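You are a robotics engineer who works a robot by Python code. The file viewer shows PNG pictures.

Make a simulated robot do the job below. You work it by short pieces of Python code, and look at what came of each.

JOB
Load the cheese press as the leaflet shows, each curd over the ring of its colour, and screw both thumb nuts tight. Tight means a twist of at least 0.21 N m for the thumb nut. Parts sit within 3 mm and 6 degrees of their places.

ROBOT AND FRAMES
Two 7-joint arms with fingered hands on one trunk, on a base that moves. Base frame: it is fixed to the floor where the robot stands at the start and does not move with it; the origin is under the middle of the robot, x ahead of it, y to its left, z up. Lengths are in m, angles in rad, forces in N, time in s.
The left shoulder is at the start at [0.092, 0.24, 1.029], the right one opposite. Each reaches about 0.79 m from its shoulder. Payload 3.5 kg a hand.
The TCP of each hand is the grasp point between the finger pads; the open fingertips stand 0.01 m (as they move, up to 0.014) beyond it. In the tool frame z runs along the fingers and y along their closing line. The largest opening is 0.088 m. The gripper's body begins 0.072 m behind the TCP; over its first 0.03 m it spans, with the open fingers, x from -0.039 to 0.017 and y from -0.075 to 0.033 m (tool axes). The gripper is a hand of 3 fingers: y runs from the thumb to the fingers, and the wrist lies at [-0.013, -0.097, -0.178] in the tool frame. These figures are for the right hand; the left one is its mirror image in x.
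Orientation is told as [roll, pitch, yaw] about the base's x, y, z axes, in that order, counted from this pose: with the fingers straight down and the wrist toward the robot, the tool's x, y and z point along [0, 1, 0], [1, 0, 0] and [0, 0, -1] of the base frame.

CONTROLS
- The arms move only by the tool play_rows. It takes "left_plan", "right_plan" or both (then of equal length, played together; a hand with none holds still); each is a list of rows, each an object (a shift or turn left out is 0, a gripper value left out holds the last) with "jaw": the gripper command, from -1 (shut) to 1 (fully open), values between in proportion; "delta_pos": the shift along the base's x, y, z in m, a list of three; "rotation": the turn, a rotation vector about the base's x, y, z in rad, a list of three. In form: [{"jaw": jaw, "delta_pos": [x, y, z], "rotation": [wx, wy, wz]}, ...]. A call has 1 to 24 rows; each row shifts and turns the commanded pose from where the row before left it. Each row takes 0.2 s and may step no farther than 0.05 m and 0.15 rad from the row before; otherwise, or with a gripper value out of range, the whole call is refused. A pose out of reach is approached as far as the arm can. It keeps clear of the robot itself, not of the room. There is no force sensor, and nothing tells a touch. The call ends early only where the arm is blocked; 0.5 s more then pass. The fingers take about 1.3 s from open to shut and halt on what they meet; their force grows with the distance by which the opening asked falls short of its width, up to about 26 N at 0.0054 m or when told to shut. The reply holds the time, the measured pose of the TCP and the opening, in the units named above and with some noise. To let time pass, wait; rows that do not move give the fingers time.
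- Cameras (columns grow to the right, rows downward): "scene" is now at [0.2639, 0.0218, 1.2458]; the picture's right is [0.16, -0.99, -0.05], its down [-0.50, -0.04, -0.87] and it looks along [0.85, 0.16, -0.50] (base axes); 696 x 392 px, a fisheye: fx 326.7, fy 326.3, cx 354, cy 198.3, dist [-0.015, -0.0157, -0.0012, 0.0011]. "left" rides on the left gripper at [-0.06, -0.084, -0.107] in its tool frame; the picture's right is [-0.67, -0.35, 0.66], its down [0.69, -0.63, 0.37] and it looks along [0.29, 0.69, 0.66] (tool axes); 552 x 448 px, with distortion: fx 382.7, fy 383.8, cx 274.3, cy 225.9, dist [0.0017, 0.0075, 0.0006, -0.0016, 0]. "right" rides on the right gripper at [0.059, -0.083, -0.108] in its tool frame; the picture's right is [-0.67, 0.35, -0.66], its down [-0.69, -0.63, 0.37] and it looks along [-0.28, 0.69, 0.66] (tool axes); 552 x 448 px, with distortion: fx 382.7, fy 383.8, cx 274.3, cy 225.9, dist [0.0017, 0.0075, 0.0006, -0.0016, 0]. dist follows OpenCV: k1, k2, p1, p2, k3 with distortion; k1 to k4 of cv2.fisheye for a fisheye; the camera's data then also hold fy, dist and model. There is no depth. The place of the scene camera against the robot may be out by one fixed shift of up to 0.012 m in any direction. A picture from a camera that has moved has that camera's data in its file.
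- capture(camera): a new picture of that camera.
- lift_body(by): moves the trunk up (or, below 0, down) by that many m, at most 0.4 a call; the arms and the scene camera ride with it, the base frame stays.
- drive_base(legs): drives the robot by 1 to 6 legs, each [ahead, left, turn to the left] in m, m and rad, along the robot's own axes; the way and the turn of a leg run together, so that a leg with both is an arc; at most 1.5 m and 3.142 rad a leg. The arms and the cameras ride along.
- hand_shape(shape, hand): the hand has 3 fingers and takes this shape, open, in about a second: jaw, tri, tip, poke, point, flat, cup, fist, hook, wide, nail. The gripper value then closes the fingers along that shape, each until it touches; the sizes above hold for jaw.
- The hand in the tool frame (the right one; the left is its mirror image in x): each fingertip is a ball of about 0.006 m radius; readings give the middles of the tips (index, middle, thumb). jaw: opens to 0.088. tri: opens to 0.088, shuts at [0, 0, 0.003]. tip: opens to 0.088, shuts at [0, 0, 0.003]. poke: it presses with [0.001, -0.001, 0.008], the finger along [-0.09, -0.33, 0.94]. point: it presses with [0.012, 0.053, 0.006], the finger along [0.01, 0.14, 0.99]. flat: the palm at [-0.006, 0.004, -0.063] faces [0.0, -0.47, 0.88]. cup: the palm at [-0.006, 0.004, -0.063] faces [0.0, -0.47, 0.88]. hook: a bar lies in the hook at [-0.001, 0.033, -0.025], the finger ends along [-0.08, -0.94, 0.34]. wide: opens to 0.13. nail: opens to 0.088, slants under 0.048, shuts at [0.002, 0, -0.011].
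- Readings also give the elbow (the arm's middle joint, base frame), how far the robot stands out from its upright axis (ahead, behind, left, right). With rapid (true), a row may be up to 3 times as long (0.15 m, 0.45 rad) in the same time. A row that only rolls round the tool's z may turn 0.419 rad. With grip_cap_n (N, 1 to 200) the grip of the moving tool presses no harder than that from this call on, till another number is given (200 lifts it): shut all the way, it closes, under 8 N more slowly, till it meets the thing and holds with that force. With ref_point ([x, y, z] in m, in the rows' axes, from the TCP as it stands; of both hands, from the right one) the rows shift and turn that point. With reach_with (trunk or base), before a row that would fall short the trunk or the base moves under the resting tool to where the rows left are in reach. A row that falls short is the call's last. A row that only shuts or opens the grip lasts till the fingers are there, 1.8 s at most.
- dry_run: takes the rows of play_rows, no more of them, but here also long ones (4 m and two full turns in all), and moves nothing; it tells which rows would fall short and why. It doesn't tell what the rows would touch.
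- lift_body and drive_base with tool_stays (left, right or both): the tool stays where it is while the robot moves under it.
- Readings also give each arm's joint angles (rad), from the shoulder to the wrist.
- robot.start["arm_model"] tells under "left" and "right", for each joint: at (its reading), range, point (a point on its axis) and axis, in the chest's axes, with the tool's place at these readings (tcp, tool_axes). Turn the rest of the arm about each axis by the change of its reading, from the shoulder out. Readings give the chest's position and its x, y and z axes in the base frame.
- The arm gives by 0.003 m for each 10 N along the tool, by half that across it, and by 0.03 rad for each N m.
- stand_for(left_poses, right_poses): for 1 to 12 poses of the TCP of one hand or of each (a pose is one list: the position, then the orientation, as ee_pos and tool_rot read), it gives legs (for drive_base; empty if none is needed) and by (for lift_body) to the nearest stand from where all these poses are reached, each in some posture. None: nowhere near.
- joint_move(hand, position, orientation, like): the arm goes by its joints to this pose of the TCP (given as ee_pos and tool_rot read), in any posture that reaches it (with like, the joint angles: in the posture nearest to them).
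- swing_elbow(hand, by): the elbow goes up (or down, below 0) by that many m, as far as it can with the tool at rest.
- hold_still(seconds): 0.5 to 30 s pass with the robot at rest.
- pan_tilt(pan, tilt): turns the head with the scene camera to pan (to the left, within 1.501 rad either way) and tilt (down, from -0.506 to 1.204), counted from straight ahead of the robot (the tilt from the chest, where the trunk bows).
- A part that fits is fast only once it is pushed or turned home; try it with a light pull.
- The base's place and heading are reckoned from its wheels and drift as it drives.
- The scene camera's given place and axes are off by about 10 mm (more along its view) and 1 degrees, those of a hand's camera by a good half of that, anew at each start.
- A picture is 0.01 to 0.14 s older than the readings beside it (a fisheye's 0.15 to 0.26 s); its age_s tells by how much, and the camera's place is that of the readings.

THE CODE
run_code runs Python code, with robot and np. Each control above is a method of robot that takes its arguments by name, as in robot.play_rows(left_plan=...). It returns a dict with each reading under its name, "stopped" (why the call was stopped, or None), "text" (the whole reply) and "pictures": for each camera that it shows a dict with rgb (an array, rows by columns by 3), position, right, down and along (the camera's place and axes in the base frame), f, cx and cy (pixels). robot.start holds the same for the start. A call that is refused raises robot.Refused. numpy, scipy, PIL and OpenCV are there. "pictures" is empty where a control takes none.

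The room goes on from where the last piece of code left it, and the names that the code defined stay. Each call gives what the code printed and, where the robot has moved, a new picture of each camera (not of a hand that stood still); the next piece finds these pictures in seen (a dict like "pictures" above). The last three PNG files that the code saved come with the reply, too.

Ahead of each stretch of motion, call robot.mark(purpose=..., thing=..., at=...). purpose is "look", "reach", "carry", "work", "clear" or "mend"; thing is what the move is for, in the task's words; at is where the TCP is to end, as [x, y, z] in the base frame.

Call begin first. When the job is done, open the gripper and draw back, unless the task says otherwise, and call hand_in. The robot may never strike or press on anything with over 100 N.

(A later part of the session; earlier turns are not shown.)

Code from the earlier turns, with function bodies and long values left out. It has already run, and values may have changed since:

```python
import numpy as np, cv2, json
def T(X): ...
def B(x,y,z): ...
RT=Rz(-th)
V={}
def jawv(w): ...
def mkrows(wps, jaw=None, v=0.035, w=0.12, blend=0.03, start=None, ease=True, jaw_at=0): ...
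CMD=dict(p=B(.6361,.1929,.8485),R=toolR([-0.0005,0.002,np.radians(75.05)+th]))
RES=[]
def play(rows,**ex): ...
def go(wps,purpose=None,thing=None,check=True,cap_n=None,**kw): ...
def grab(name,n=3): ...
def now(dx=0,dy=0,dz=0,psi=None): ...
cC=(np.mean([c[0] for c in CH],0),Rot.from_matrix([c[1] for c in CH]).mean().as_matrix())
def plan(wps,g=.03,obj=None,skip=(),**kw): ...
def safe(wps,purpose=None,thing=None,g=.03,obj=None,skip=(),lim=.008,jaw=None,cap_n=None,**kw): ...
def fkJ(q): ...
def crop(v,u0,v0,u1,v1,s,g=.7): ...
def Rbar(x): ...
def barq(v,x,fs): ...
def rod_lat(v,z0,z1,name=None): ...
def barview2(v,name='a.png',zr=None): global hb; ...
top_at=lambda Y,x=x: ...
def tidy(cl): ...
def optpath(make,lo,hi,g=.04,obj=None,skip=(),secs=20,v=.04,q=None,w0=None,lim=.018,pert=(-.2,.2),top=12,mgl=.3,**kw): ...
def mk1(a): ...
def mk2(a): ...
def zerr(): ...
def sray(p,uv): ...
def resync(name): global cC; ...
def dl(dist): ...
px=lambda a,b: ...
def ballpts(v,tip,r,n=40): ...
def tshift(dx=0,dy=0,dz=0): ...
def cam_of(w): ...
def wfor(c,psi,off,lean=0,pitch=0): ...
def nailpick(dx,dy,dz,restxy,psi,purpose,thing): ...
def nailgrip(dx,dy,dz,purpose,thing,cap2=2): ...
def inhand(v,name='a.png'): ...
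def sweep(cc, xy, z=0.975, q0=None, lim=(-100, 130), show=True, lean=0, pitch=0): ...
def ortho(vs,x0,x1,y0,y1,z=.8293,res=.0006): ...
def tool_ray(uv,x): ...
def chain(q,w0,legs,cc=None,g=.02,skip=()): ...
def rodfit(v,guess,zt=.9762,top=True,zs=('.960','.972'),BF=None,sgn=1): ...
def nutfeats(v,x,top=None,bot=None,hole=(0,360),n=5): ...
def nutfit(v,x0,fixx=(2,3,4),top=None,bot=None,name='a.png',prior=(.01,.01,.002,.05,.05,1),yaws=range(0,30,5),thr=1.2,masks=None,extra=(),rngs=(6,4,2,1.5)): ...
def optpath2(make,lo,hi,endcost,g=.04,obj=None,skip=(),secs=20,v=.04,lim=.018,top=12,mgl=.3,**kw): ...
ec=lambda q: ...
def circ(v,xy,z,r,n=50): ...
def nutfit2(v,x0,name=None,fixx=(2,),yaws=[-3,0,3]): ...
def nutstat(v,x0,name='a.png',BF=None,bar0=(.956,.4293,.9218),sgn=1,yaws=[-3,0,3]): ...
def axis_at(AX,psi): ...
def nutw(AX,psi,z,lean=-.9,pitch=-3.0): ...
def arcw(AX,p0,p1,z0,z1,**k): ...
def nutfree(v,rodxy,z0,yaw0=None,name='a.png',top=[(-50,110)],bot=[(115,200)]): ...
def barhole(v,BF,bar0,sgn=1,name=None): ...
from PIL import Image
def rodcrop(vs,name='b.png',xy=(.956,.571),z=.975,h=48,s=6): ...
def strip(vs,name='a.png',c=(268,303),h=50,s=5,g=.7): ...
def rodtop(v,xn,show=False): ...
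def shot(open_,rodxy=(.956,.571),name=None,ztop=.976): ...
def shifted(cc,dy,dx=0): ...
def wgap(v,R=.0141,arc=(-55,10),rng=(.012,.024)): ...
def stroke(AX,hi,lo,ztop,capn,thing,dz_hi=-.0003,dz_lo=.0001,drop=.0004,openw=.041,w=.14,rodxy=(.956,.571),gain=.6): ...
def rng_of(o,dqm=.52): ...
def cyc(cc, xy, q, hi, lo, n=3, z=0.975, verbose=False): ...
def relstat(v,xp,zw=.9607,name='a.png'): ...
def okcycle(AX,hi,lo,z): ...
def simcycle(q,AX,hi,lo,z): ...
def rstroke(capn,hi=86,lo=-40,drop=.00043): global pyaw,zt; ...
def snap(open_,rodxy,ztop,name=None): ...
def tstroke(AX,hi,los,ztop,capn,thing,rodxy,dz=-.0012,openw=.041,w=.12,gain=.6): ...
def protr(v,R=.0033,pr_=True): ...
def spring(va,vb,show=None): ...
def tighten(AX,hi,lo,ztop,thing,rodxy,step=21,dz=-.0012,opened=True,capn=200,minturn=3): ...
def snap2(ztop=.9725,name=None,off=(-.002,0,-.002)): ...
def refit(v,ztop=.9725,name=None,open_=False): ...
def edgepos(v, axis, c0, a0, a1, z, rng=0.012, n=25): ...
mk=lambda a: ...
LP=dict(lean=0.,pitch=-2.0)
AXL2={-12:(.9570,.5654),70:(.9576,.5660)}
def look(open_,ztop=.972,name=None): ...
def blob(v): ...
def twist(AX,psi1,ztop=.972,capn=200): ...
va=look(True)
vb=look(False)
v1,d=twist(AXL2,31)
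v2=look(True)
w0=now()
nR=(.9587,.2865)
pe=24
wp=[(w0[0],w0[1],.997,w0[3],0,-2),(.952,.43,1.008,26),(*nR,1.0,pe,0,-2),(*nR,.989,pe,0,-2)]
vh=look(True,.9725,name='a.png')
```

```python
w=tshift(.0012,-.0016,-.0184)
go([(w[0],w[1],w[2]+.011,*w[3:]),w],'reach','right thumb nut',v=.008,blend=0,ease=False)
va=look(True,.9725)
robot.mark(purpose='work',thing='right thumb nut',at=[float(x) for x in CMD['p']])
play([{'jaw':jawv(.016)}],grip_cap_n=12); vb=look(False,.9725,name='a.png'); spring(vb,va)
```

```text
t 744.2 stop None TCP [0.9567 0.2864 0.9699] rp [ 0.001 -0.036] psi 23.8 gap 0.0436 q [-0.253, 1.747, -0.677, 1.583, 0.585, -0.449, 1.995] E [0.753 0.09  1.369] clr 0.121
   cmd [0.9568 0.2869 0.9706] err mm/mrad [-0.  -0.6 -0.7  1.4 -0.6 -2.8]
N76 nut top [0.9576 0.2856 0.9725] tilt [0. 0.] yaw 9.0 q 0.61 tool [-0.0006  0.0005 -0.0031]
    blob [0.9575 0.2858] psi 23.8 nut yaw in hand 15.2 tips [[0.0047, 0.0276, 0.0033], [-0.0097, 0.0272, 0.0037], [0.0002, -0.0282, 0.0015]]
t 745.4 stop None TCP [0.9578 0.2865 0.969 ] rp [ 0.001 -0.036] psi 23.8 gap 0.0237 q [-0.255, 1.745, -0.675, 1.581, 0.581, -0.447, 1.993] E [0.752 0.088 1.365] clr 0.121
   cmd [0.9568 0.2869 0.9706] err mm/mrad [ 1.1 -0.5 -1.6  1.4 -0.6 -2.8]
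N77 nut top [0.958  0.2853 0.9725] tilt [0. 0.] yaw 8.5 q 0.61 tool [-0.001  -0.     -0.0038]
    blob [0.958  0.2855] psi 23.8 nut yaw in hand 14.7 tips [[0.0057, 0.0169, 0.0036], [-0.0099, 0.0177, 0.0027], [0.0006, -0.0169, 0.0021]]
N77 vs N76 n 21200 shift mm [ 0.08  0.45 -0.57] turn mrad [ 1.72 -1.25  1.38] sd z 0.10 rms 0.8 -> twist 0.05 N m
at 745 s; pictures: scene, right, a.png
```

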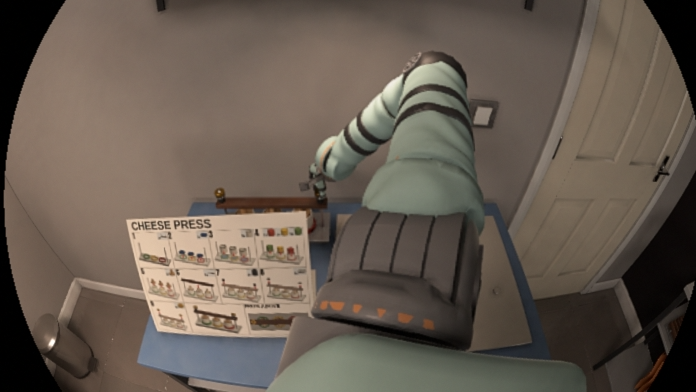

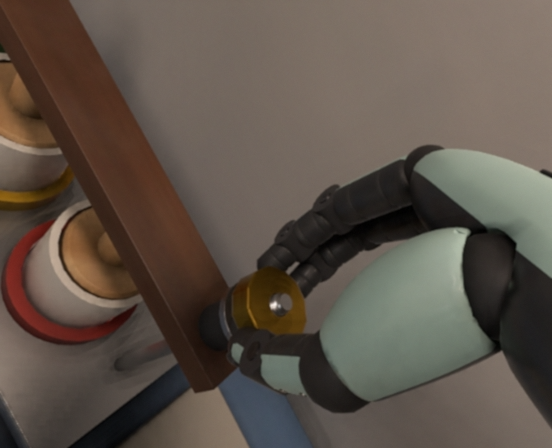

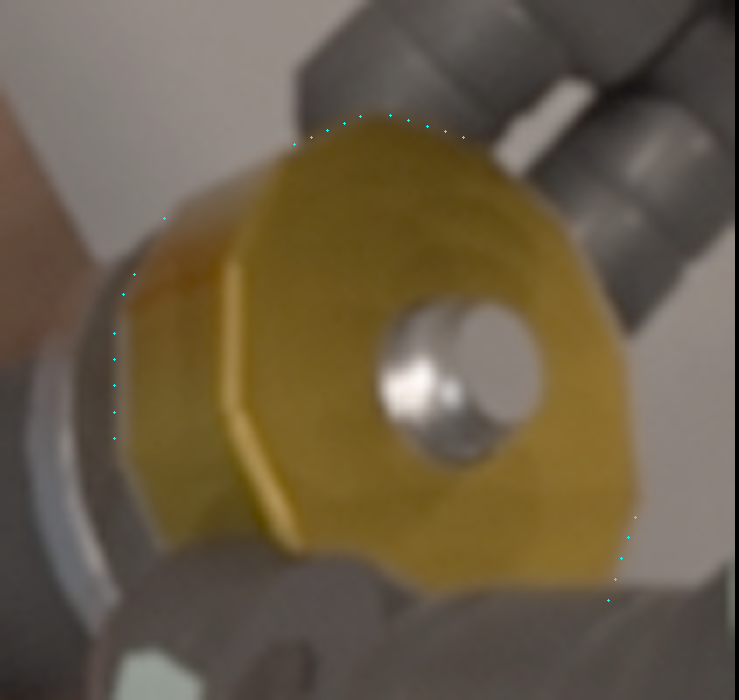

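```python
NOFF=np.array([-.0008,.0002,.003]); ax=(T(CMD['p'])+RT@CMD['R']@NOFF)[:2]; AXR3={-40:tuple(ax),84:tuple(ax)}
robot.mark(purpose='work',thing='right thumb nut',at=[float(x) for x in B(*nutw(AXR3,0,now()[2],**LP)[:3])])
vs=[vb]; lag=0; psi=24; tot=0
for stp in (12,6,6,6,6,6,6):
    psi-=stp; v,d=twist(AXR3,psi,.9725); vs.append(v); lag+=stp-d; tot+=d; print('lag %.1f total %.1f'%(lag,tot))
    if lag>15 or V[v]['tips'][2,0]<-.0052: break
strip(vs,'a.png',c=(268,308),h=55,s=3)
```

```text
t 746.6 stop None TCP [0.9577 0.2868 0.9695] rp [ 0.001 -0.032] psi 12.3 gap 0.0185 q [-0.199, 1.724, -0.674, 1.609, 0.77, -0.667, 2.075] E [0.754 0.091 1.362] clr 0.108
   cmd [0.9569 0.2871 0.9706] err mm/mrad [ 0.8 -0.2 -1.1  0.4  3.1  5.6]
N78 nut top [0.9584 0.2859 0.9725] tilt [0. 0.] yaw 9.9 q 0.57 tool [-0.0011  0.0007 -0.0031]
    blob [0.9583 0.286 ] psi 12.3 nut yaw in hand 27.6 tips [[0.0069, 0.0164, 0.0032], [-0.0087, 0.0183, 0.0043], [-0.0022, -0.0164, 0.0019]]
    ==> hand 12 nut -1.4 thumb x -0.0022 wrist 5.6 mrad gap 0.0185
lag 13.4 total -1.4
t 747.4 stop None TCP [0.9571 0.2879 0.9707] rp [ 0.001 -0.032] psi 6.6 gap 0.0203 q [-0.175, 1.709, -0.668, 1.618, 0.845, -0.775, 2.131] E [0.755 0.093 1.355] clr 0.102
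   cmd [0.957  0.2871 0.9706] err mm/mrad [ 0.1  0.8  0.1  0.7  3.  11.3]
N79 nut top [0.9584 0.2851 0.9725] tilt [0. 0.] yaw 28.1 q 0.45 tool [-0.0032  0.0014 -0.0023]
    blob [0.9586 0.2853] psi 6.7 nut yaw in hand 21.4 tips [[0.0058, 0.0161, 0.003], [-0.0101, 0.0183, 0.0041], [-0.0038, -0.016, 0.0024]]
    ==> hand 6 nut 11.8 thumb x -0.0038 wrist 11.3 mrad gap 0.0203
lag 7.6 total 10.4
t 748.3 stop None TCP [0.956  0.2856 0.9693] rp [ 0.002 -0.042] psi 0.5 gap 0.0192 q [-0.145, 1.684, -0.66, 1.62, 0.915, -0.904, 2.204] E [0.756 0.093 1.35 ] clr 0.095
   cmd [0.9571 0.2871 0.9706] err mm/mrad [-1.1 -1.5 -1.3  2.  -7.1  8.1]
N80 nut top [0.9569 0.2855 0.9725] tilt [0. 0.] yaw 6.6 q 0.45 tool [ 0.0001  0.0009 -0.0033]
    blob [0.9571 0.2857] psi 0.4 nut yaw in hand 6.2 tips [[0.0044, 0.0177, 0.0041], [-0.0101, 0.0167, 0.0037], [-0.0038, -0.016, 0.0024]]
    ==> hand 6 nut 21.4 thumb x -0.0038 wrist 8.1 mrad gap 0.0192
lag -7.9 total 31.9
t 749.1 stop None TCP [0.9571 0.2868 0.9695] rp [-0.003 -0.035] psi -5.4 gap 0.0198 q [-0.112, 1.663, -0.656, 1.606, 1.002, -1.011, 2.248] E [0.754 0.097 1.343] clr 0.096
   cmd [0.9571 0.2872 0.9706] err mm/mrad [-0.1 -0.4 -1.1 -3.   0.2 10.6]
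N81 nut top [0.9575 0.287  0.9725] tilt [0. 0.] yaw 4.9 q 0.54 tool [ 0.0012  0.0004 -0.0034]
    blob [0.9577 0.2872] psi -5.4 nut yaw in hand 10.3 tips [[0.0047, 0.0174, 0.0041], [-0.0084, 0.0163, 0.0028], [-0.0018, -0.016, 0.0024]]
    ==> hand 6 nut 1.7 thumb x -0.0018 wrist 10.6 mrad gap 0.0198
lag -3.6 total 33.6
t 749.8 stop None TCP [0.9569 0.2867 0.9695] rp [-0.001 -0.033] psi -11.6 gap 0.0195 q [-0.077, 1.635, -0.653, 1.593, 1.072, -1.121, 2.316] E [0.755 0.1   1.336] clr 0.096
   cmd [0.9572 0.2872 0.9706] err mm/mrad [-0.3 -0.5 -1.1 -0.6  2.1  7.4]
N82 nut top [0.958  0.2874 0.9725] tilt [0. 0.] yaw 3.4 q 0.62 tool [ 0.0014  0.0006 -0.0034]
    blob [0.9581 0.2876] psi -11.6 nut yaw in hand 15.0 tips [[0.005, 0.0186, 0.0042], [-0.0084, 0.0163, 0.0028], [-0.0018, -0.016, 0.0024]]
    ==> hand 6 nut 1.5 thumb x -0.0018 wrist 7.4 mrad gap 0.0195
lag 0.9 total 35.1
t 750.6 stop None TCP [0.9577 0.284  0.9687] rp [ 0.002 -0.035] psi -17.5 gap 0.0195 q [-0.042, 1.609, -0.649, 1.573, 1.141, -1.223, 2.386] E [0.758 0.103 1.33 ] clr 0.098
   cmd [0.9573 0.2872 0.9706] err mm/mrad [ 0.4 -3.2 -1.9  1.9 -0.7  8.2]
N83 nut top [0.9585 0.286  0.9725] tilt [0. 0.] yaw 0.7 q 0.62 tool [ 0.0023  0.0005 -0.0036]
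    blob [0.9586 0.2862] psi -17.6 nut yaw in hand 18.3 tips [[0.007, 0.0173, 0.0041], [-0.0084, 0.0163, 0.0028], [-0.0018, -0.016, 0.0024]]
    ==> hand 6 nut 2.7 thumb x -0.0018 wrist 8.2 mrad gap 0.0195
lag 4.2 total 37.8
t 751.5 stop None TCP [0.9574 0.284  0.9689] rp [-0.002 -0.04 ] psi -23.5 gap 0.0191 q [-0.002, 1.58, -0.651, 1.552, 1.203, -1.339, 2.468] E [0.756 0.105 1.32 ] clr 0.100
   cmd [0.9574 0.2872 0.9706] err mm/mrad [-0.  -3.2 -1.7 -3.9 -3.9  7.8]
N84 nut top [0.9586 0.2855 0.9725] tilt [0. 0.] yaw 21.0 q 0.56 tool [ 0.0025  0.0007 -0.0033]
    blob [0.9587 0.2857] psi -23.6 nut yaw in hand 14.6 tips [[0.0054, 0.018, 0.0036], [-0.0096, 0.0163, 0.0034], [-0.0011, -0.016, 0.0022]]
    ==> hand 6 nut 9.7 thumb x -0.0011 wrist 7.8 mrad gap 0.0191
lag 0.6 total 47.4
at 751 s; pictures: scene, right
```

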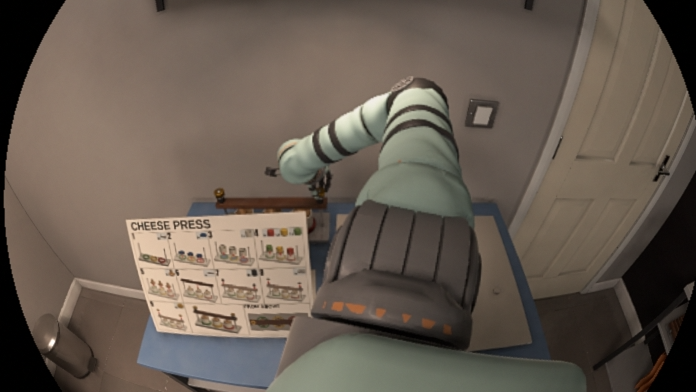

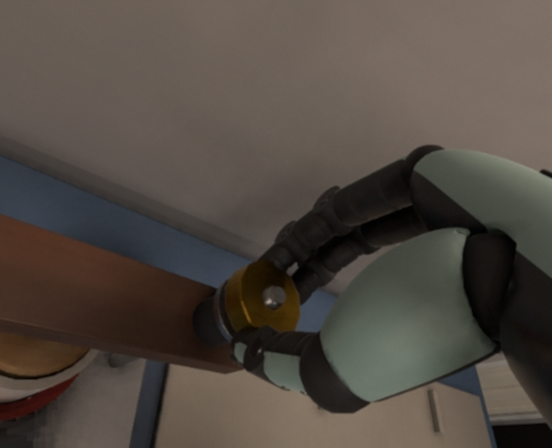

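```python
robot.mark(purpose='clear',thing='right thumb nut',at=[float(x) for x in B(*now(0,0,.026)[:3])])
play([{'jaw':jawv(.043)}]); v2=look(True,.9725,name='b.png'); spring('N84',v2); protr(v2)
print(V['N84']['q'],V[v2]['q'])
strip(vs+[v2],'a.png',c=(268,303),h=45,s=2)
ims=[crop(v,223,258,313,348,4) for v in vs+[v2]]+[np.zeros((360,360,3),np.uint8)]
Image.fromarray(np.vstack([np.hstack(ims[:5]),np.hstack(ims[5:10])])).save('a.png')
```

```text
t 752.8 stop None TCP [0.956  0.2851 0.9694] rp [ 0.001 -0.039] psi -24.1 gap 0.0428 q [0.005, 1.573, -0.649, 1.545, 1.21, -1.351, 2.471] E [0.757 0.112 1.317] clr 0.099
   cmd [0.9574 0.2872 0.9706] err mm/mrad [-1.4 -2.1 -1.2 -0.8 -4.1 -2.1]
N85 nut top [0.958  0.2854 0.9725] tilt [0. 0.] yaw 20.5 q 0.62 tool [ 0.0007  0.0019 -0.0026]
    blob [0.9581 0.2855] psi -24.1 nut yaw in hand 14.6 tips [[0.0052, 0.0282, 0.0037], [-0.0086, 0.0286, 0.0029], [0.0007, -0.0284, 0.0027]]
N84 vs N85 n 11233 shift mm [ 0.66 -2.01 -0.78] turn mrad [-2.24  2.01 11.02] sd z 0.06 rms 1.4 -> twist 0.37 N m
N85 rod stands out 4.12 mm
[-0.002, 1.58, -0.651, 1.552, 1.203, -1.339, 2.468] [0.005, 1.573, -0.649, 1.545, 1.21, -1.351, 2.471]
at 753 s; pictures: scene, right, b.png, a.png
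```

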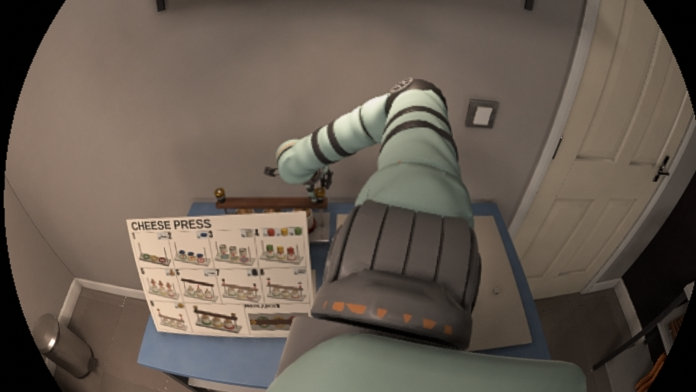

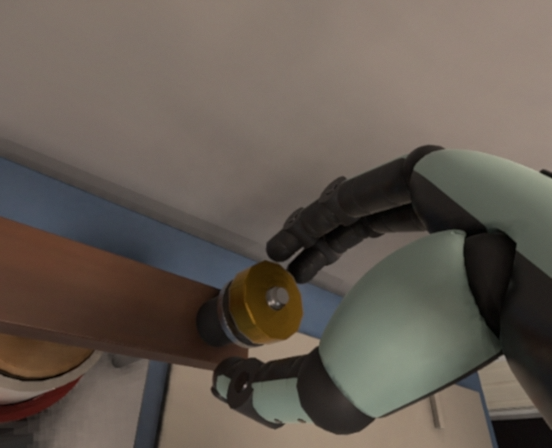

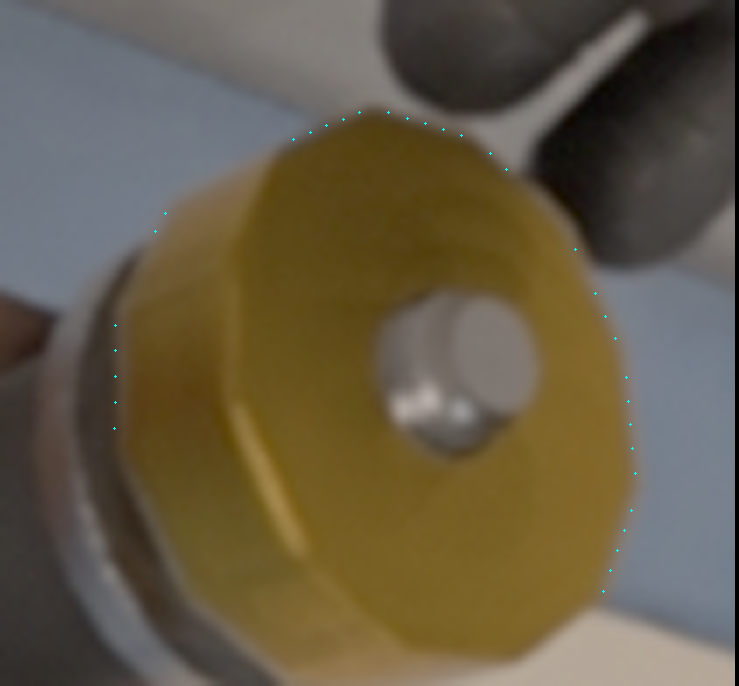

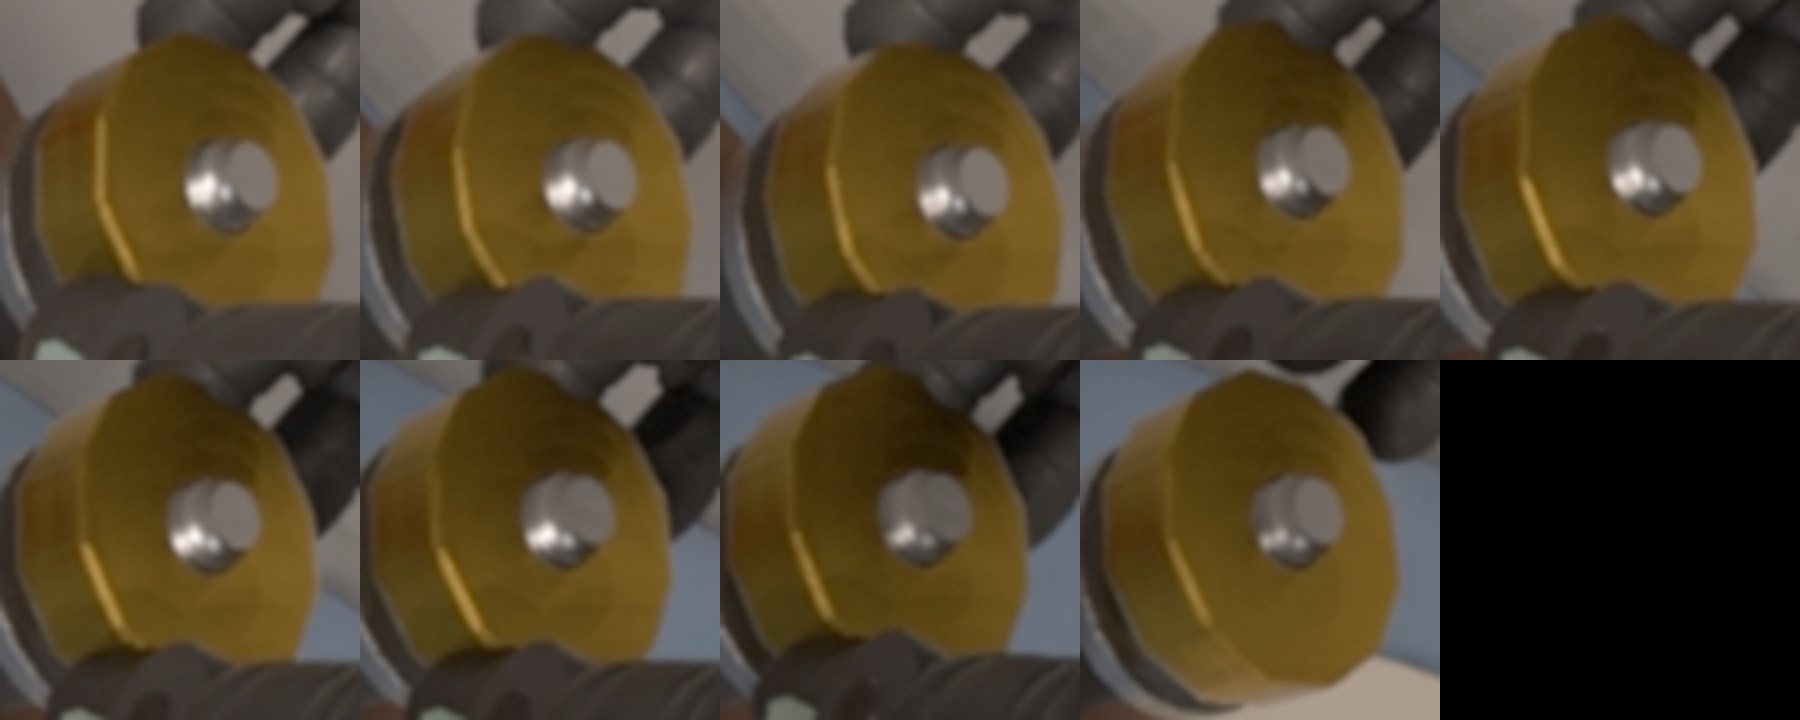

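```python
SP=[('N43','N44'),('N46','N47'),('N51','N52'),('N21','N20'),('N60','N59'),('N63','N64'),('N67','N66'),('N70','N71'),('N72','N71'),('N73','N74'),('N77','N76'),('N84','N85')]
import io,contextlib
DS={}
for a_,b_ in SP:
    with contextlib.redirect_stdout(io.StringIO()): DS[a_]=spring(a_,b_)[:6]
def Jw(q):
    J=fkJ(np.array(q))[3]; C=cC[1]; return np.vstack([C@J[:3],C@J[3:]])
for a_,b_ in SP:
    J=Jw(V[a_]['q']); print(a_,'dq',np.round((np.array(V[a_]['q'])-V[b_]['q'])*1e3).astype(int),'axis z',np.round(J[5],2),'d',np.round(DS[a_]*1e3,1),'thumb',V[a_]['tips'][2,0])
for a_ in ('N55','N68','N69','N78','N79','N80'): print(a_,np.round(Jw(V[a_]['q'])[5],2))
```

```text
N43 dq [ 0 -2  0 -2  0  0 -2] axis z [ 0.29 -0.06 -0.12  0.88 -0.47 -0.13 -0.78] d [ 0.6 -0.4 -0.6  0.   0.2 -2. ] thumb 0.0001
N46 dq [ 0  2  2 -2  0 -3  0] axis z [ 0.29 -0.05 -0.12  0.89 -0.46 -0.13 -0.78] d [ 2.1  0.6 -0.6 -1.8 -2.6 -2.8] thumb -0.0004
N51 dq [ 0  0  0  0  0  2 -1] axis z [ 0.29 -0.05 -0.14  0.89 -0.46 -0.13 -0.78] d [ 1.3  0.4 -1.2 -0.6  0.6  3. ] thumb -0.0011
N21 dq [ 0  1 -4  4 -2  6  5] axis z [ 0.29 -0.5  -0.19  0.9  -0.41 -0.75 -0.78] d [ 0.2  1.2  0.   0.3 -1.4 -0.5] thumb 0.0002
N60 dq [ 0  0  2  0 -3  0  0] axis z [ 0.29  0.41  0.15  0.65 -0.75  0.11 -0.78] d [ 0.4  0.6 -0.3  0.8 -1.1  1. ] thumb 0.0005
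N63 dq [-5  1 -2  0 -2  2  0] axis z [ 0.29  0.34  0.12  0.68 -0.73  0.13 -0.78] d [-0.6 -2.4 -0.1 -5.1  0.3 -1. ] thumb -0.0021
N67 dq [ 0  0  0  0 -2  0  2] axis z [ 0.29 -0.55 -0.38  0.92 -0.24 -0.5  -0.77] d [ 0.3 -0.1 -0.1 -0.1 -0.4 -0.5] thumb 0.0002
N70 dq [-1  2  0  7  0  0  3] axis z [ 0.29 -0.55 -0.33  0.94 -0.28 -0.02 -0.77] d [-2.2  2.5  0.5  2.2  2.2  4.7] thumb 0.0018
N72 dq [0 0 0 0 0 0 0] axis z [ 0.29 -0.55 -0.33  0.94 -0.29 -0.02 -0.78] d [-0.4  0.9 -0.   0.4  0.2  1.7] thumb 0.0005
N73 dq [ 0  1  0  2  1  5 -5] axis z [ 0.29 -0.57 -0.33  0.94 -0.29  0.11 -0.77] d [-0.6  2.1 -0.3  1.9  0.8  5.4] thumb -0.0025
N77 dq [-2 -2  2 -2 -4  2 -2] axis z [ 0.29  0.25  0.18  0.59 -0.79  0.11 -0.78] d [ 0.1  0.4 -0.6  1.7 -1.2  1.4] thumb 0.0006
N84 dq [-7  7 -2  7 -7 12 -3] axis z [ 0.29  0.01  0.01  0.79 -0.61 -0.04 -0.77] d [ 0.7 -2.  -0.8 -2.2  2.  11. ] thumb -0.0011
N55 [ 0.29  0.27  0.05  0.76 -0.65  0.09 -0.78]
N68 [ 0.29 -0.54 -0.35  0.93 -0.27 -0.27 -0.77]
N69 [ 0.29 -0.55 -0.34  0.94 -0.28 -0.14 -0.77]
N78 [ 0.29  0.19  0.15  0.64 -0.76  0.09 -0.78]
N79 [ 0.29  0.17  0.14  0.66 -0.74  0.07 -0.78]
N80 [ 0.29  0.14  0.11  0.69 -0.72  0.06 -0.77]
at 753 s; pictures: none, as the robot has not moved
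```

```python
w0=now(); nL=(.9572,.5662); pe=38
wp=[(w0[0],w0[1],.997,w0[3],0,-2),(.952,.43,1.008,10),(*nL,1.0,pe,0,-2),(*nL,.989,pe,0,-2)]
cl,o=plan(wp,g=.043,v=.04,w=.14,blend=.012,skip=('nutR','rodR','slR','nutL','rodL','slL'))
q_=chain(o[-1,:7],wp[-1],[[(*nL,.969,pe,0,-2)],[(*nL,.969,pe-25,0,-2)],[(*nL,.969,pe-48,0,-2)]],skip=('nutL','rodL','slL'))
r=safe(wp,'reach','left thumb nut',g=.043,v=.04,w=.14,blend=.012,skip=('nutR','rodR','slR','nutL','rodL','slL'))
vh=look(True,.972,name='a.png'); protr(vh)
```

```text
plan n 10 end q [ 0.62  1.11 -0.69  0.95  1.12 -0.87  0.95] E [0.74 0.25 1.24] maxdq 0.27 mg 0.53 err 0.000 {'wall': (0.035, 1, 3), 'b16': (0.044, 9, 2)}
  n 1 q [ 0.62  1.07 -0.7   0.88  1.1  -0.82  0.91] dq 0.06 mg 0.85 err 0.000 clr 0.103 {'bar': 0.021}
  n 5 q [ 0.69  0.98 -0.69  0.83  0.91 -1.15  1.53] dq 0.17 mg 0.80 err 0.000 clr 0.093 {'bar': 0.021}
  n 5 q [ 0.85  0.82 -0.68  0.53  0.86 -1.37  1.86] dq 0.10 mg 0.50 err 0.000 clr 0.089 {'bar': 0.022}
plan n 10 end q [ 0.62  1.11 -0.69  0.95  1.12 -0.87  0.95] E [0.74 0.25 1.24] maxdq 0.27 mg 0.53 err 0.000 {'wall': (0.035, 1, 3), 'b16': (0.044, 9, 2)}
t 755.3 stop None TCP [0.9547 0.563  0.9892] rp [ 0.    -0.037] psi 37.6 gap 0.0429 q [0.602, 1.122, -0.667, 0.976, 1.119, -0.894, 0.967] E [0.744 0.248 1.24 ] clr 0.120
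   cmd [0.9572 0.5662 0.989 ] err mm/mrad [-2.5 -3.2  0.2  1.3 -1.7 -7.2]
N86 nut top [0.9558 0.5641 0.972 ] tilt [0. 0.] yaw 21.5 q 0.70 tool [0.0003 0.0008 0.0171]
    blob [0.9555 0.5643] psi 37.6 nut yaw in hand 14.0 tips [[0.0052, 0.0282, 0.0037], [-0.0092, 0.0272, 0.003], [0.0007, -0.0284, 0.0027]]
N86 rod stands out 4.34 mm
at 755 s; pictures: scene, right, a.png
```

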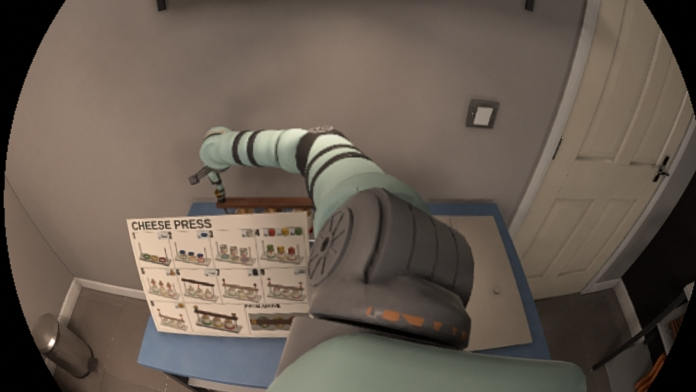

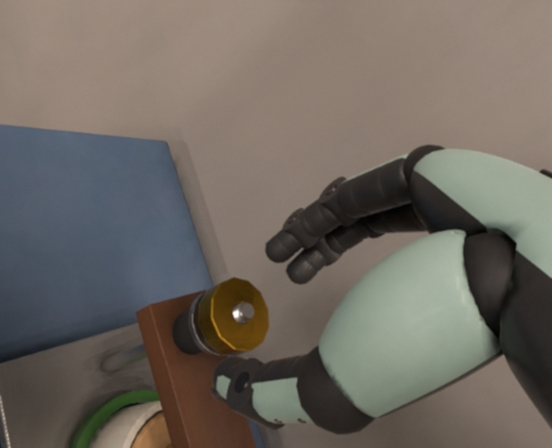

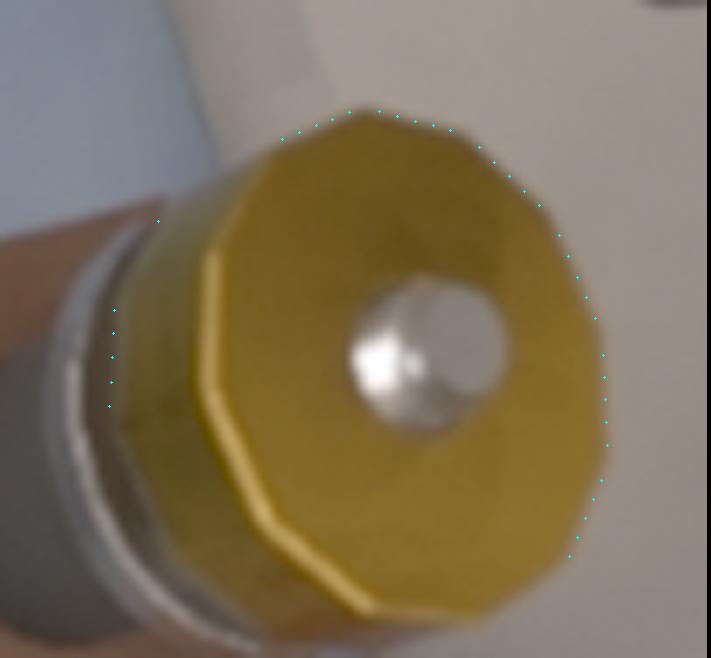

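```python
w=(.9568,.5655,.9690,38,0,-2)
go([(w[0],w[1],w[2]+.011,*w[3:]),w],'reach','left thumb nut',v=.008,blend=0,ease=False)
va=look(True,.972)
robot.mark(purpose='work',thing='left thumb nut',at=[float(x) for x in CMD['p']])
play([{'jaw':jawv(.016)}],grip_cap_n=12); vb=look(False,.972,name='b.png'); spring(vb,va)
strip(['N77',vb,'N67'],'a.png',c=(268,303),h=60,s=4)
```

```text
t 756.4 stop None TCP [0.9552 0.5634 0.9695] rp [ 0.    -0.035] psi 38.1 gap 0.0429 q [0.604, 1.077, -0.675, 0.902, 1.103, -0.833, 0.913] E [0.737 0.255 1.23 ] clr 0.106
   cmd [0.9568 0.5655 0.969 ] err mm/mrad [-1.6 -2.1  0.5  0.1 -0.1  1.8]
N87 nut top [0.9564 0.5649 0.972 ] tilt [0. 0.] yaw 22.6 q 0.53 tool [ 0.0007  0.0022 -0.0027]
    blob [0.9563 0.565 ] psi 38.1 nut yaw in hand 14.5 tips [[0.0052, 0.0282, 0.0037], [-0.0092, 0.0272, 0.003], [0.0007, -0.0284, 0.0027]]
t 757.6 stop None TCP [0.9557 0.5645 0.9677] rp [ 0.002 -0.035] psi 38.1 gap 0.0252 q [0.602, 1.079, -0.675, 0.906, 1.101, -0.833, 0.915] E [0.737 0.255 1.23 ] clr 0.105
   cmd [0.9568 0.5655 0.969 ] err mm/mrad [-1.1 -1.  -1.3  1.6  1.2  1.9]
N88 nut top [0.9559 0.5648 0.972 ] tilt [0. 0.] yaw 21.7 q 0.72 tool [ 0.0003  0.0006 -0.0038]
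    blob [0.9559 0.5649] psi 38.1 nut yaw in hand 13.7 tips [[0.0055, 0.0188, 0.0032], [-0.0089, 0.018, 0.0026], [0.0003, -0.0158, 0.0022]]
N88 vs N87 n 9360 shift mm [ 0.26  1.2  -0.62] turn mrad [0.36 0.04 0.78] sd z 0.18 rms 0.8 -> twist 0.03 N m
at 758 s; pictures: scene, right, b.png, a.png
```

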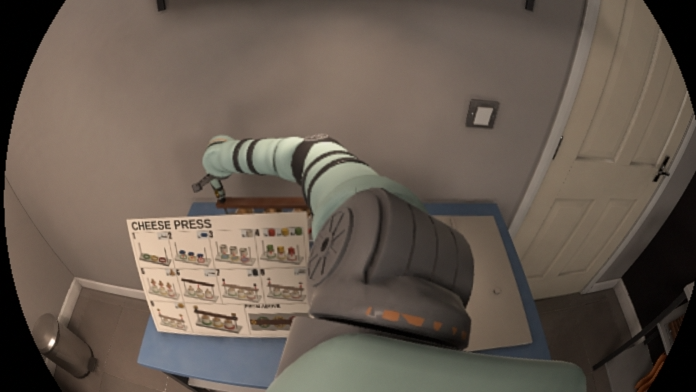

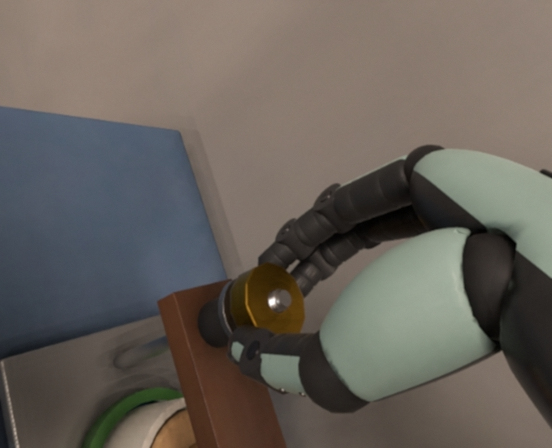

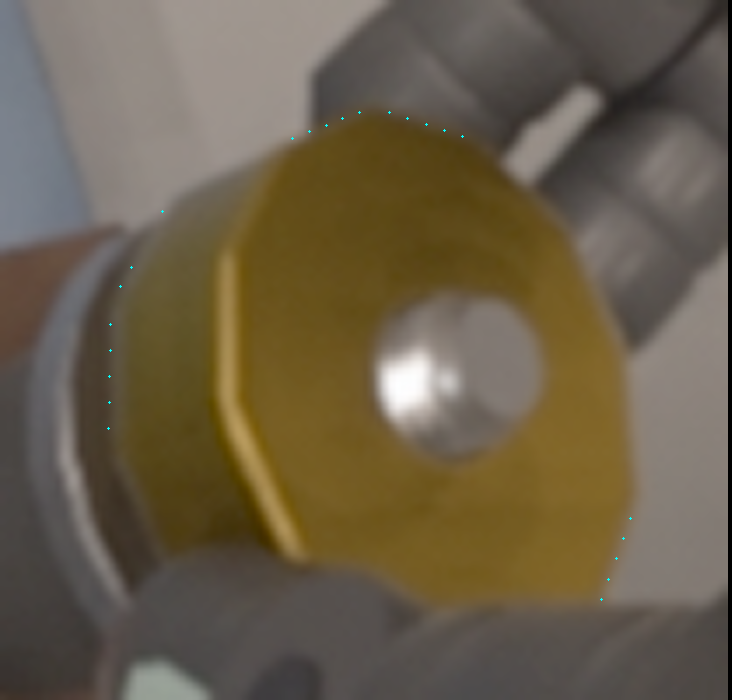

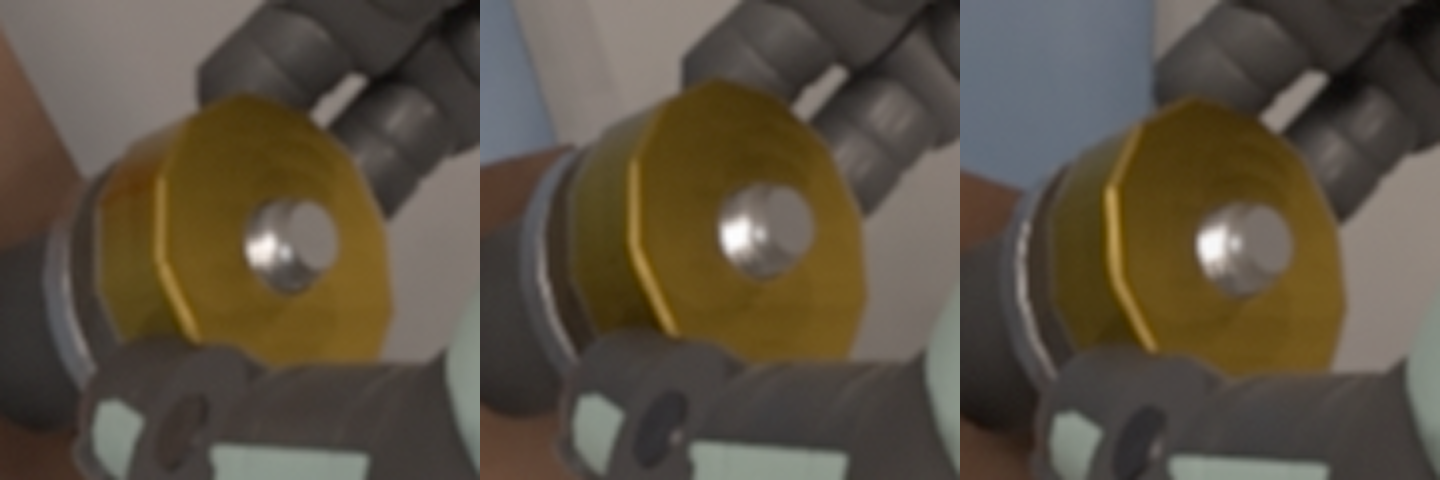

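```python
NOFF=np.array([.0003,.001,.003]); ax=(T(CMD['p'])+RT@CMD['R']@NOFF)[:2]; AXL3={-40:tuple(ax),84:tuple(ax)}
robot.mark(purpose='work',thing='left thumb nut',at=[float(x) for x in B(*nutw(AXL3,10,now()[2],**LP)[:3])])
vs=[vb]; psi=38; good=0
for stp in (14,8,8,8,7):
    psi-=stp; v,d=twist(AXL3,psi,.972); vs.append(v)
    good=good+1 if RES[-1][5]>.010 else 0
    if good>=2 or V[v]['tips'][2,0]>.002 or V[v]['gap']<.0172: break
ims=[crop(v,223,258,313,348,3) for v in vs]; Image.fromarray(np.hstack(ims)).save('a.png')
```

```text
t 759.1 stop None TCP [0.9563 0.5637 0.9682] rp [ 0.001 -0.036] psi 24.1 gap 0.0203 q [0.637, 1.031, -0.672, 0.901, 0.958, -1.016, 1.293] E [0.732 0.27  1.223] clr 0.098
   cmd [0.9566 0.5657 0.969 ] err mm/mrad [-0.3 -2.  -0.8  1.4 -0.6  1.2]
N89 nut top [0.9556 0.5655 0.972 ] tilt [0. 0.] yaw 22.8 q 0.55 tool [ 0.0016  0.0004 -0.0042]
    blob [0.9556 0.5657] psi 24.0 nut yaw in hand 28.8 tips [[0.006, 0.0177, 0.0032], [-0.0097, 0.0158, 0.0029], [-0.0024, -0.0143, 0.0019]]
    ==> hand 14 nut -1.1 thumb x -0.0024 wrist 1.2 mrad gap 0.0203
t 760.1 stop None TCP [0.9557 0.5643 0.9689] rp [ 0.    -0.036] psi 16.2 gap 0.0202 q [0.665, 0.995, -0.667, 0.869, 0.911, -1.121, 1.461] E [0.725 0.28  1.224] clr 0.096
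   cmd [0.9565 0.5658 0.969 ] err mm/mrad [-0.8 -1.5 -0.1  0.3 -1.1  3.8]
N90 nut top [0.9564 0.5652 0.972 ] tilt [0. 0.] yaw 22.0 q 0.63 tool [ 0.0004  0.0011 -0.0033]
    blob [0.9564 0.5652] psi 16.2 nut yaw in hand 5.8 tips [[0.0064, 0.0167, 0.0043], [-0.0104, 0.0158, 0.0036], [-0.0037, -0.015, 0.0016]]
    ==> hand 8 nut 0.9 thumb x -0.0037 wrist 3.8 mrad gap 0.0202
t 761.1 stop None TCP [0.9556 0.5638 0.9687] rp [-0.001 -0.037] psi 8.6 gap 0.0201 q [0.707, 0.976, -0.702, 0.836, 0.918, -1.22, 1.62] E [0.722 0.293 1.225] clr 0.094
   cmd [0.9564 0.566  0.969 ] err mm/mrad [-0.8 -2.1 -0.3 -0.7 -2.2 10.4]
N91 nut top [0.9561 0.5656 0.972 ] tilt [0. 0.] yaw 22.8 q 0.68 tool [ 0.002   0.0008 -0.0034]
    blob [0.9562 0.5656] psi 8.6 nut yaw in hand 14.2 tips [[0.0048, 0.0175, 0.0041], [-0.0091, 0.0161, 0.0035], [-0.0028, -0.0156, 0.0016]]
    ==> hand 8 nut -0.8 thumb x -0.0028 wrist 10.4 mrad gap 0.0201
t 762.0 stop None TCP [0.9552 0.5642 0.9684] rp [-0.003 -0.032] psi 0.6 gap 0.0194 q [0.756, 0.922, -0.695, 0.749, 0.902, -1.312, 1.74] E [0.715 0.311 1.221] clr 0.092
   cmd [0.9564 0.5661 0.969 ] err mm/mrad [-1.2 -2.  -0.6 -3.   2.9  9.9]
N92 nut top [0.9552 0.5658 0.972 ] tilt [0. 0.] yaw 20.5 q 0.60 tool [ 0.002   0.0002 -0.0039]
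    blob [0.9553 0.5658] psi 0.6 nut yaw in hand 19.9 tips [[0.0048, 0.0175, 0.0041], [-0.0091, 0.017, 0.0037], [-0.0027, -0.016, 0.0022]]
    ==> hand 8 nut 2.3 thumb x -0.0027 wrist 9.9 mrad gap 0.0194
t 762.8 stop None TCP [0.9552 0.5639 0.9682] rp [ 0.004 -0.038] psi -6.0 gap 0.0205 q [0.799, 0.874, -0.688, 0.66, 0.887, -1.37, 1.838] E [0.705 0.326 1.223] clr 0.090
   cmd [0.9564 0.5663 0.969 ] err mm/mrad [-1.2 -2.3 -0.8  3.6 -3.5 17.3]
N93 nut top [0.9552 0.5655 0.972 ] tilt [0. 0.] yaw 14.5 q 0.55 tool [ 0.002   0.0002 -0.0038]
    blob [0.9552 0.5657] psi -6.1 nut yaw in hand 20.5 tips [[0.0048, 0.0175, 0.0041], [-0.0104, 0.016, 0.0023], [-0.0027, -0.016, 0.0022]]
    ==> hand 7 nut 6.1 thumb x -0.0027 wrist 17.3 mrad gap 0.0205
at 763 s; pictures: scene, right, a.png
```

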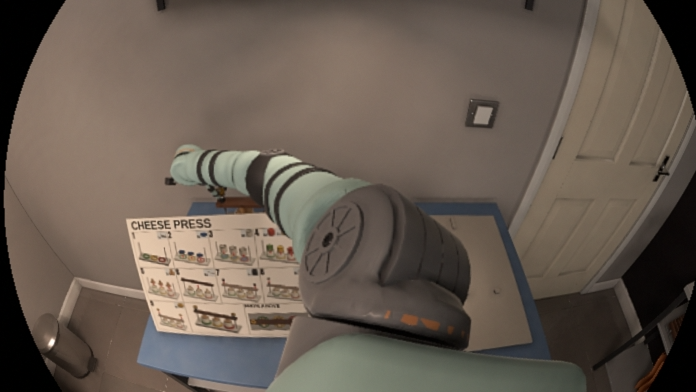

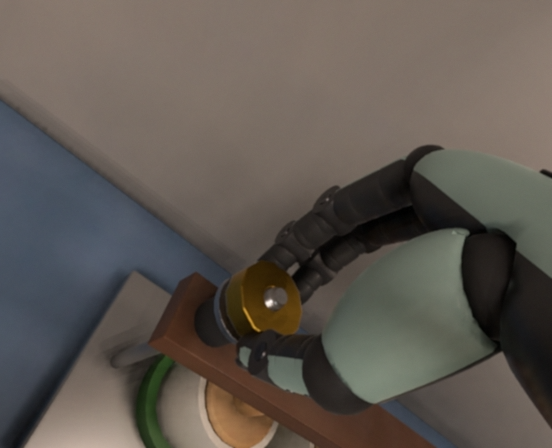

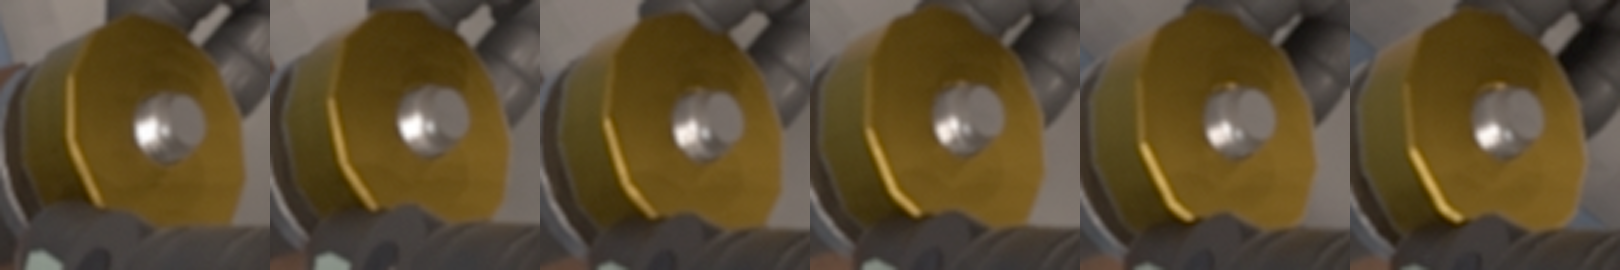

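```python
robot.mark(purpose='clear',thing='left thumb nut',at=[float(x) for x in B(*now(0,0,.03)[:3])])
play([{'jaw':jawv(.046)}]); v2=look(True,.972,name='b.png'); spring('N93',v2); protr(v2); wgap(v2,rng=(.010,.021))
w0=now()
for wp in ([(w0[0],w0[1],1.0,w0[3],0,-2),(.95,.42,1.03,10),(.935,.22,1.05,25)],[(w0[0],w0[1],1.0,w0[3],0,-2),(.95,.42,1.03,15),(.94,.20,1.04,60)],[(w0[0],w0[1],1.0,w0[3],0,-2),(.95,.42,1.03,15),(.947,.25,1.04,55),(.94,.16,1.04,70)]):
    cl,o=plan(wp,g=.046,v=.045,w=.14,blend=.015,skip=('nutL','rodL','slL'))
```

```text
t 764.1 stop None TCP [0.9553 0.5652 0.9673] rp [ 0.003 -0.037] psi -7.2 gap 0.0454 q [0.806, 0.866, -0.688, 0.646, 0.885, -1.382, 1.854] E [0.7   0.326 1.221] clr 0.088
   cmd [0.9564 0.5663 0.969 ] err mm/mrad [-1.1 -1.1 -1.7  2.7 -2.4 -3.7]
N94 nut top [0.9567 0.5666 0.972 ] tilt [0. 0.] yaw 15.5 q 0.53 tool [ 0.0018  0.0013 -0.0046]
    blob [0.9567 0.5667] psi -7.2 nut yaw in hand 22.7 tips [[0.0044, 0.0294, 0.0027], [-0.0093, 0.0287, 0.0029], [-0.0011, -0.0301, 0.0018]]
N93 vs N94 n 13526 shift mm [ 1.28 -0.23  0.52] turn mrad [-2.06 -0.13 19.57] sd z 0.15 rms 0.9 -> twist 0.65 N m
N94 rod stands out 4.32 mm
N94 washer top 12.85  bottom 16.50 mm under the nut top
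plan n 10 end q [ 0.17  2.15 -1.37  1.84 -0.16 -0.24  2.8 ] E [0.72 0.09 1.47] maxdq 0.50 mg 0.20 err 0.000 {'wall': (0.032, 0, 3)}
plan n 11 end q [ 1.68  2.29 -2.52  1.51 -0.43  0.43  1.8 ] E [0.7  0.01 1.4 ] maxdq 1.34 mg 0.05 err 0.026 {'wall': (0.032, 0, 3)}
plan n 12 end q [ 1.11  2.08 -2.42  1.4   0.38  0.77  0.9 ] E [0.73 0.06 1.43] maxdq 0.95 mg 0.15 err 0.000 {'wall': (0.032, 0, 3)}
at 764 s; pictures: scene, right, b.png
```

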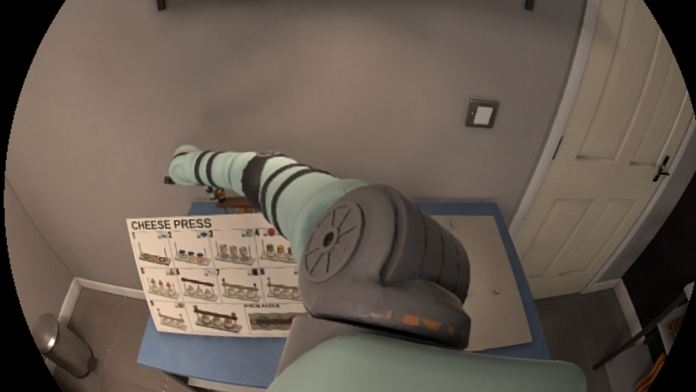

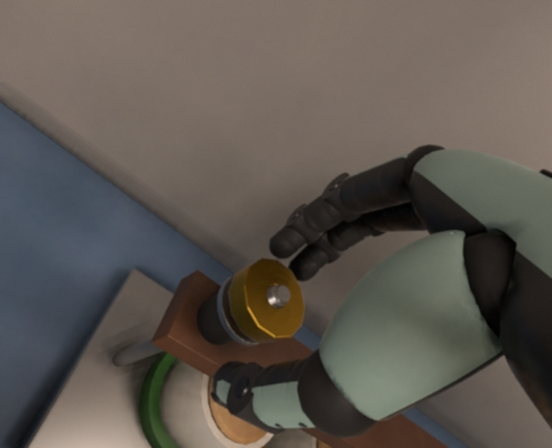

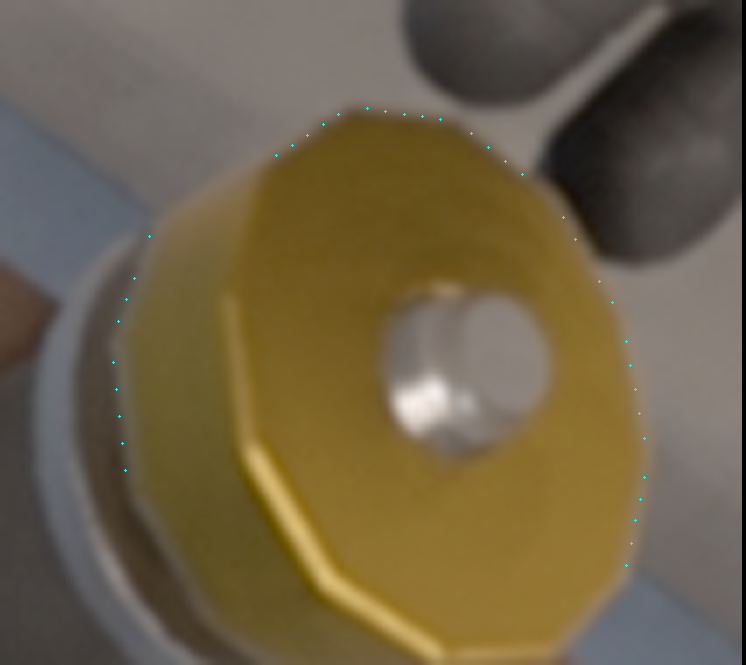

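```python
mk=lambda a:[(w0[0],w0[1],1.0,w0[3],0,-2),(a[0],a[1],a[2],a[3]),(a[4],a[5],a[6],a[7])]
a=optpath(mk,[.92,.30,1.005,0,.90,.17,1.03,62],[.965,.5,1.05,60,.96,.24,1.07,88],g=.046,secs=25,v=.045,skip=('nutL','rodL','slL'),pert=(-.2,.2))
wp=mk(a); cl,o=plan(wp,g=.046,v=.045,blend=.015,skip=('nutL','rodL','slL')); print(np.round(o[::2,:11],2))
print(robot.dry_run(right_plan=mkrows(wp,start=(CMD['p'],CMD['R']),v=.045,blend=.015))['text'])
```

```text
272 cost 0.40 robust 0.55 a [0.932, 0.43, 1.008, 28.966, 0.905, 0.238, 1.033, 78.562] 
  rows 15 dq 0.25 mg 0.49 clr 0.105 end [-0.47  2.08 -0.89  1.58  0.75  0.73  0.67  0.74  0.11  1.45] {'leaf': 0.031, 'wall': 0.032}
plan n 15 end q [-0.47  2.08 -0.89  1.58  0.75  0.73  0.67] E [0.74 0.11 1.45] maxdq 0.25 mg 0.49 err 0.000 {'leaf': (0.031, 9, 16), 'wall': (0.032, 0, 3)}
[[ 0.79  0.91 -0.66  0.74  0.92 -1.47  1.88  0.71  0.32  1.23  0.11]
 [ 0.55  1.14 -0.6   1.17  1.02 -1.44  1.82  0.75  0.23  1.24  0.12]
 [ 0.31  1.34 -0.54  1.42  1.07 -1.22  1.65  0.76  0.16  1.26  0.12]
 [ 0.06  1.54 -0.49  1.56  1.1  -0.88  1.44  0.76  0.12  1.31  0.13]
 [-0.21  1.76 -0.48  1.64  1.1  -0.44  1.22  0.76  0.09  1.37  0.14]
 [-0.35  1.96 -0.64  1.66  1.12  0.05  0.93  0.75  0.11  1.42  0.16]
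 [-0.45  2.06 -0.78  1.63  0.89  0.47  0.81  0.74  0.11  1.44  0.2 ]
 [-0.47  2.08 -0.89  1.58  0.75  0.73  0.67  0.74  0.11  1.45  0.23]]
every row is in reach
right fingertips at the last pose, as now bent (base frame): [[0.793, 0.512, 1.029], [0.807, 0.512, 1.029], [0.804, 0.453, 1.03]]
at 764 s; pictures: scene
```

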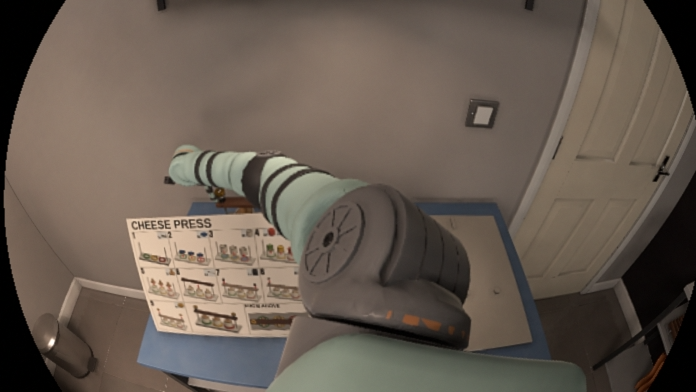

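```python
wp=[(w0[0],w0[1],1.0,w0[3],0,-2),(.94,.43,1.012,29),(.912,.228,1.038,79)]
cl,o=plan(wp,g=.046,v=.045,blend=.015,skip=('nutL','rodL','slL'))
dq=np.abs(np.diff(o[:,:7],axis=0)).max()
if dq>.4: wp=mk(a)
r=safe(wp,'clear','cheese press',g=.046,v=.045,blend=.015,lim=.02,skip=('nutL','rodL','slL'))
grab('FIN1',4); Image.fromarray(crop('FIN1',0,0,552,448,2.4,.8)).save('a.png')
```

```text
plan n 15 end q [-0.35  2.07 -1.01  1.55  0.67  0.77  0.7 ] E [0.74 0.11 1.45] maxdq 0.26 mg 0.50 err 0.008 {'leaf': (0.037, 10, 16), 'wall': (0.032, 0, 3)}
plan n 15 end q [-0.35  2.07 -1.01  1.55  0.67  0.77  0.7 ] E [0.74 0.11 1.45] maxdq 0.26 mg 0.50 err 0.008 {'leaf': (0.037, 10, 16), 'wall': (0.032, 0, 3)}
t 768.8 stop None TCP [0.9116 0.2265 1.0367] rp [-0.001 -0.004] psi 78.8 gap 0.0457 q [-0.703, 1.007, 0.733, 1.524, 2.005, -1.258, -0.457] E [ 0.668 -0.034  1.235] clr 0.241
   cmd [0.912 0.228 1.038] err mm/mrad [-0.4 -1.5 -1.3  3.7 -1.8 -3.8]
at 769 s; pictures: scene, right, a.png
```

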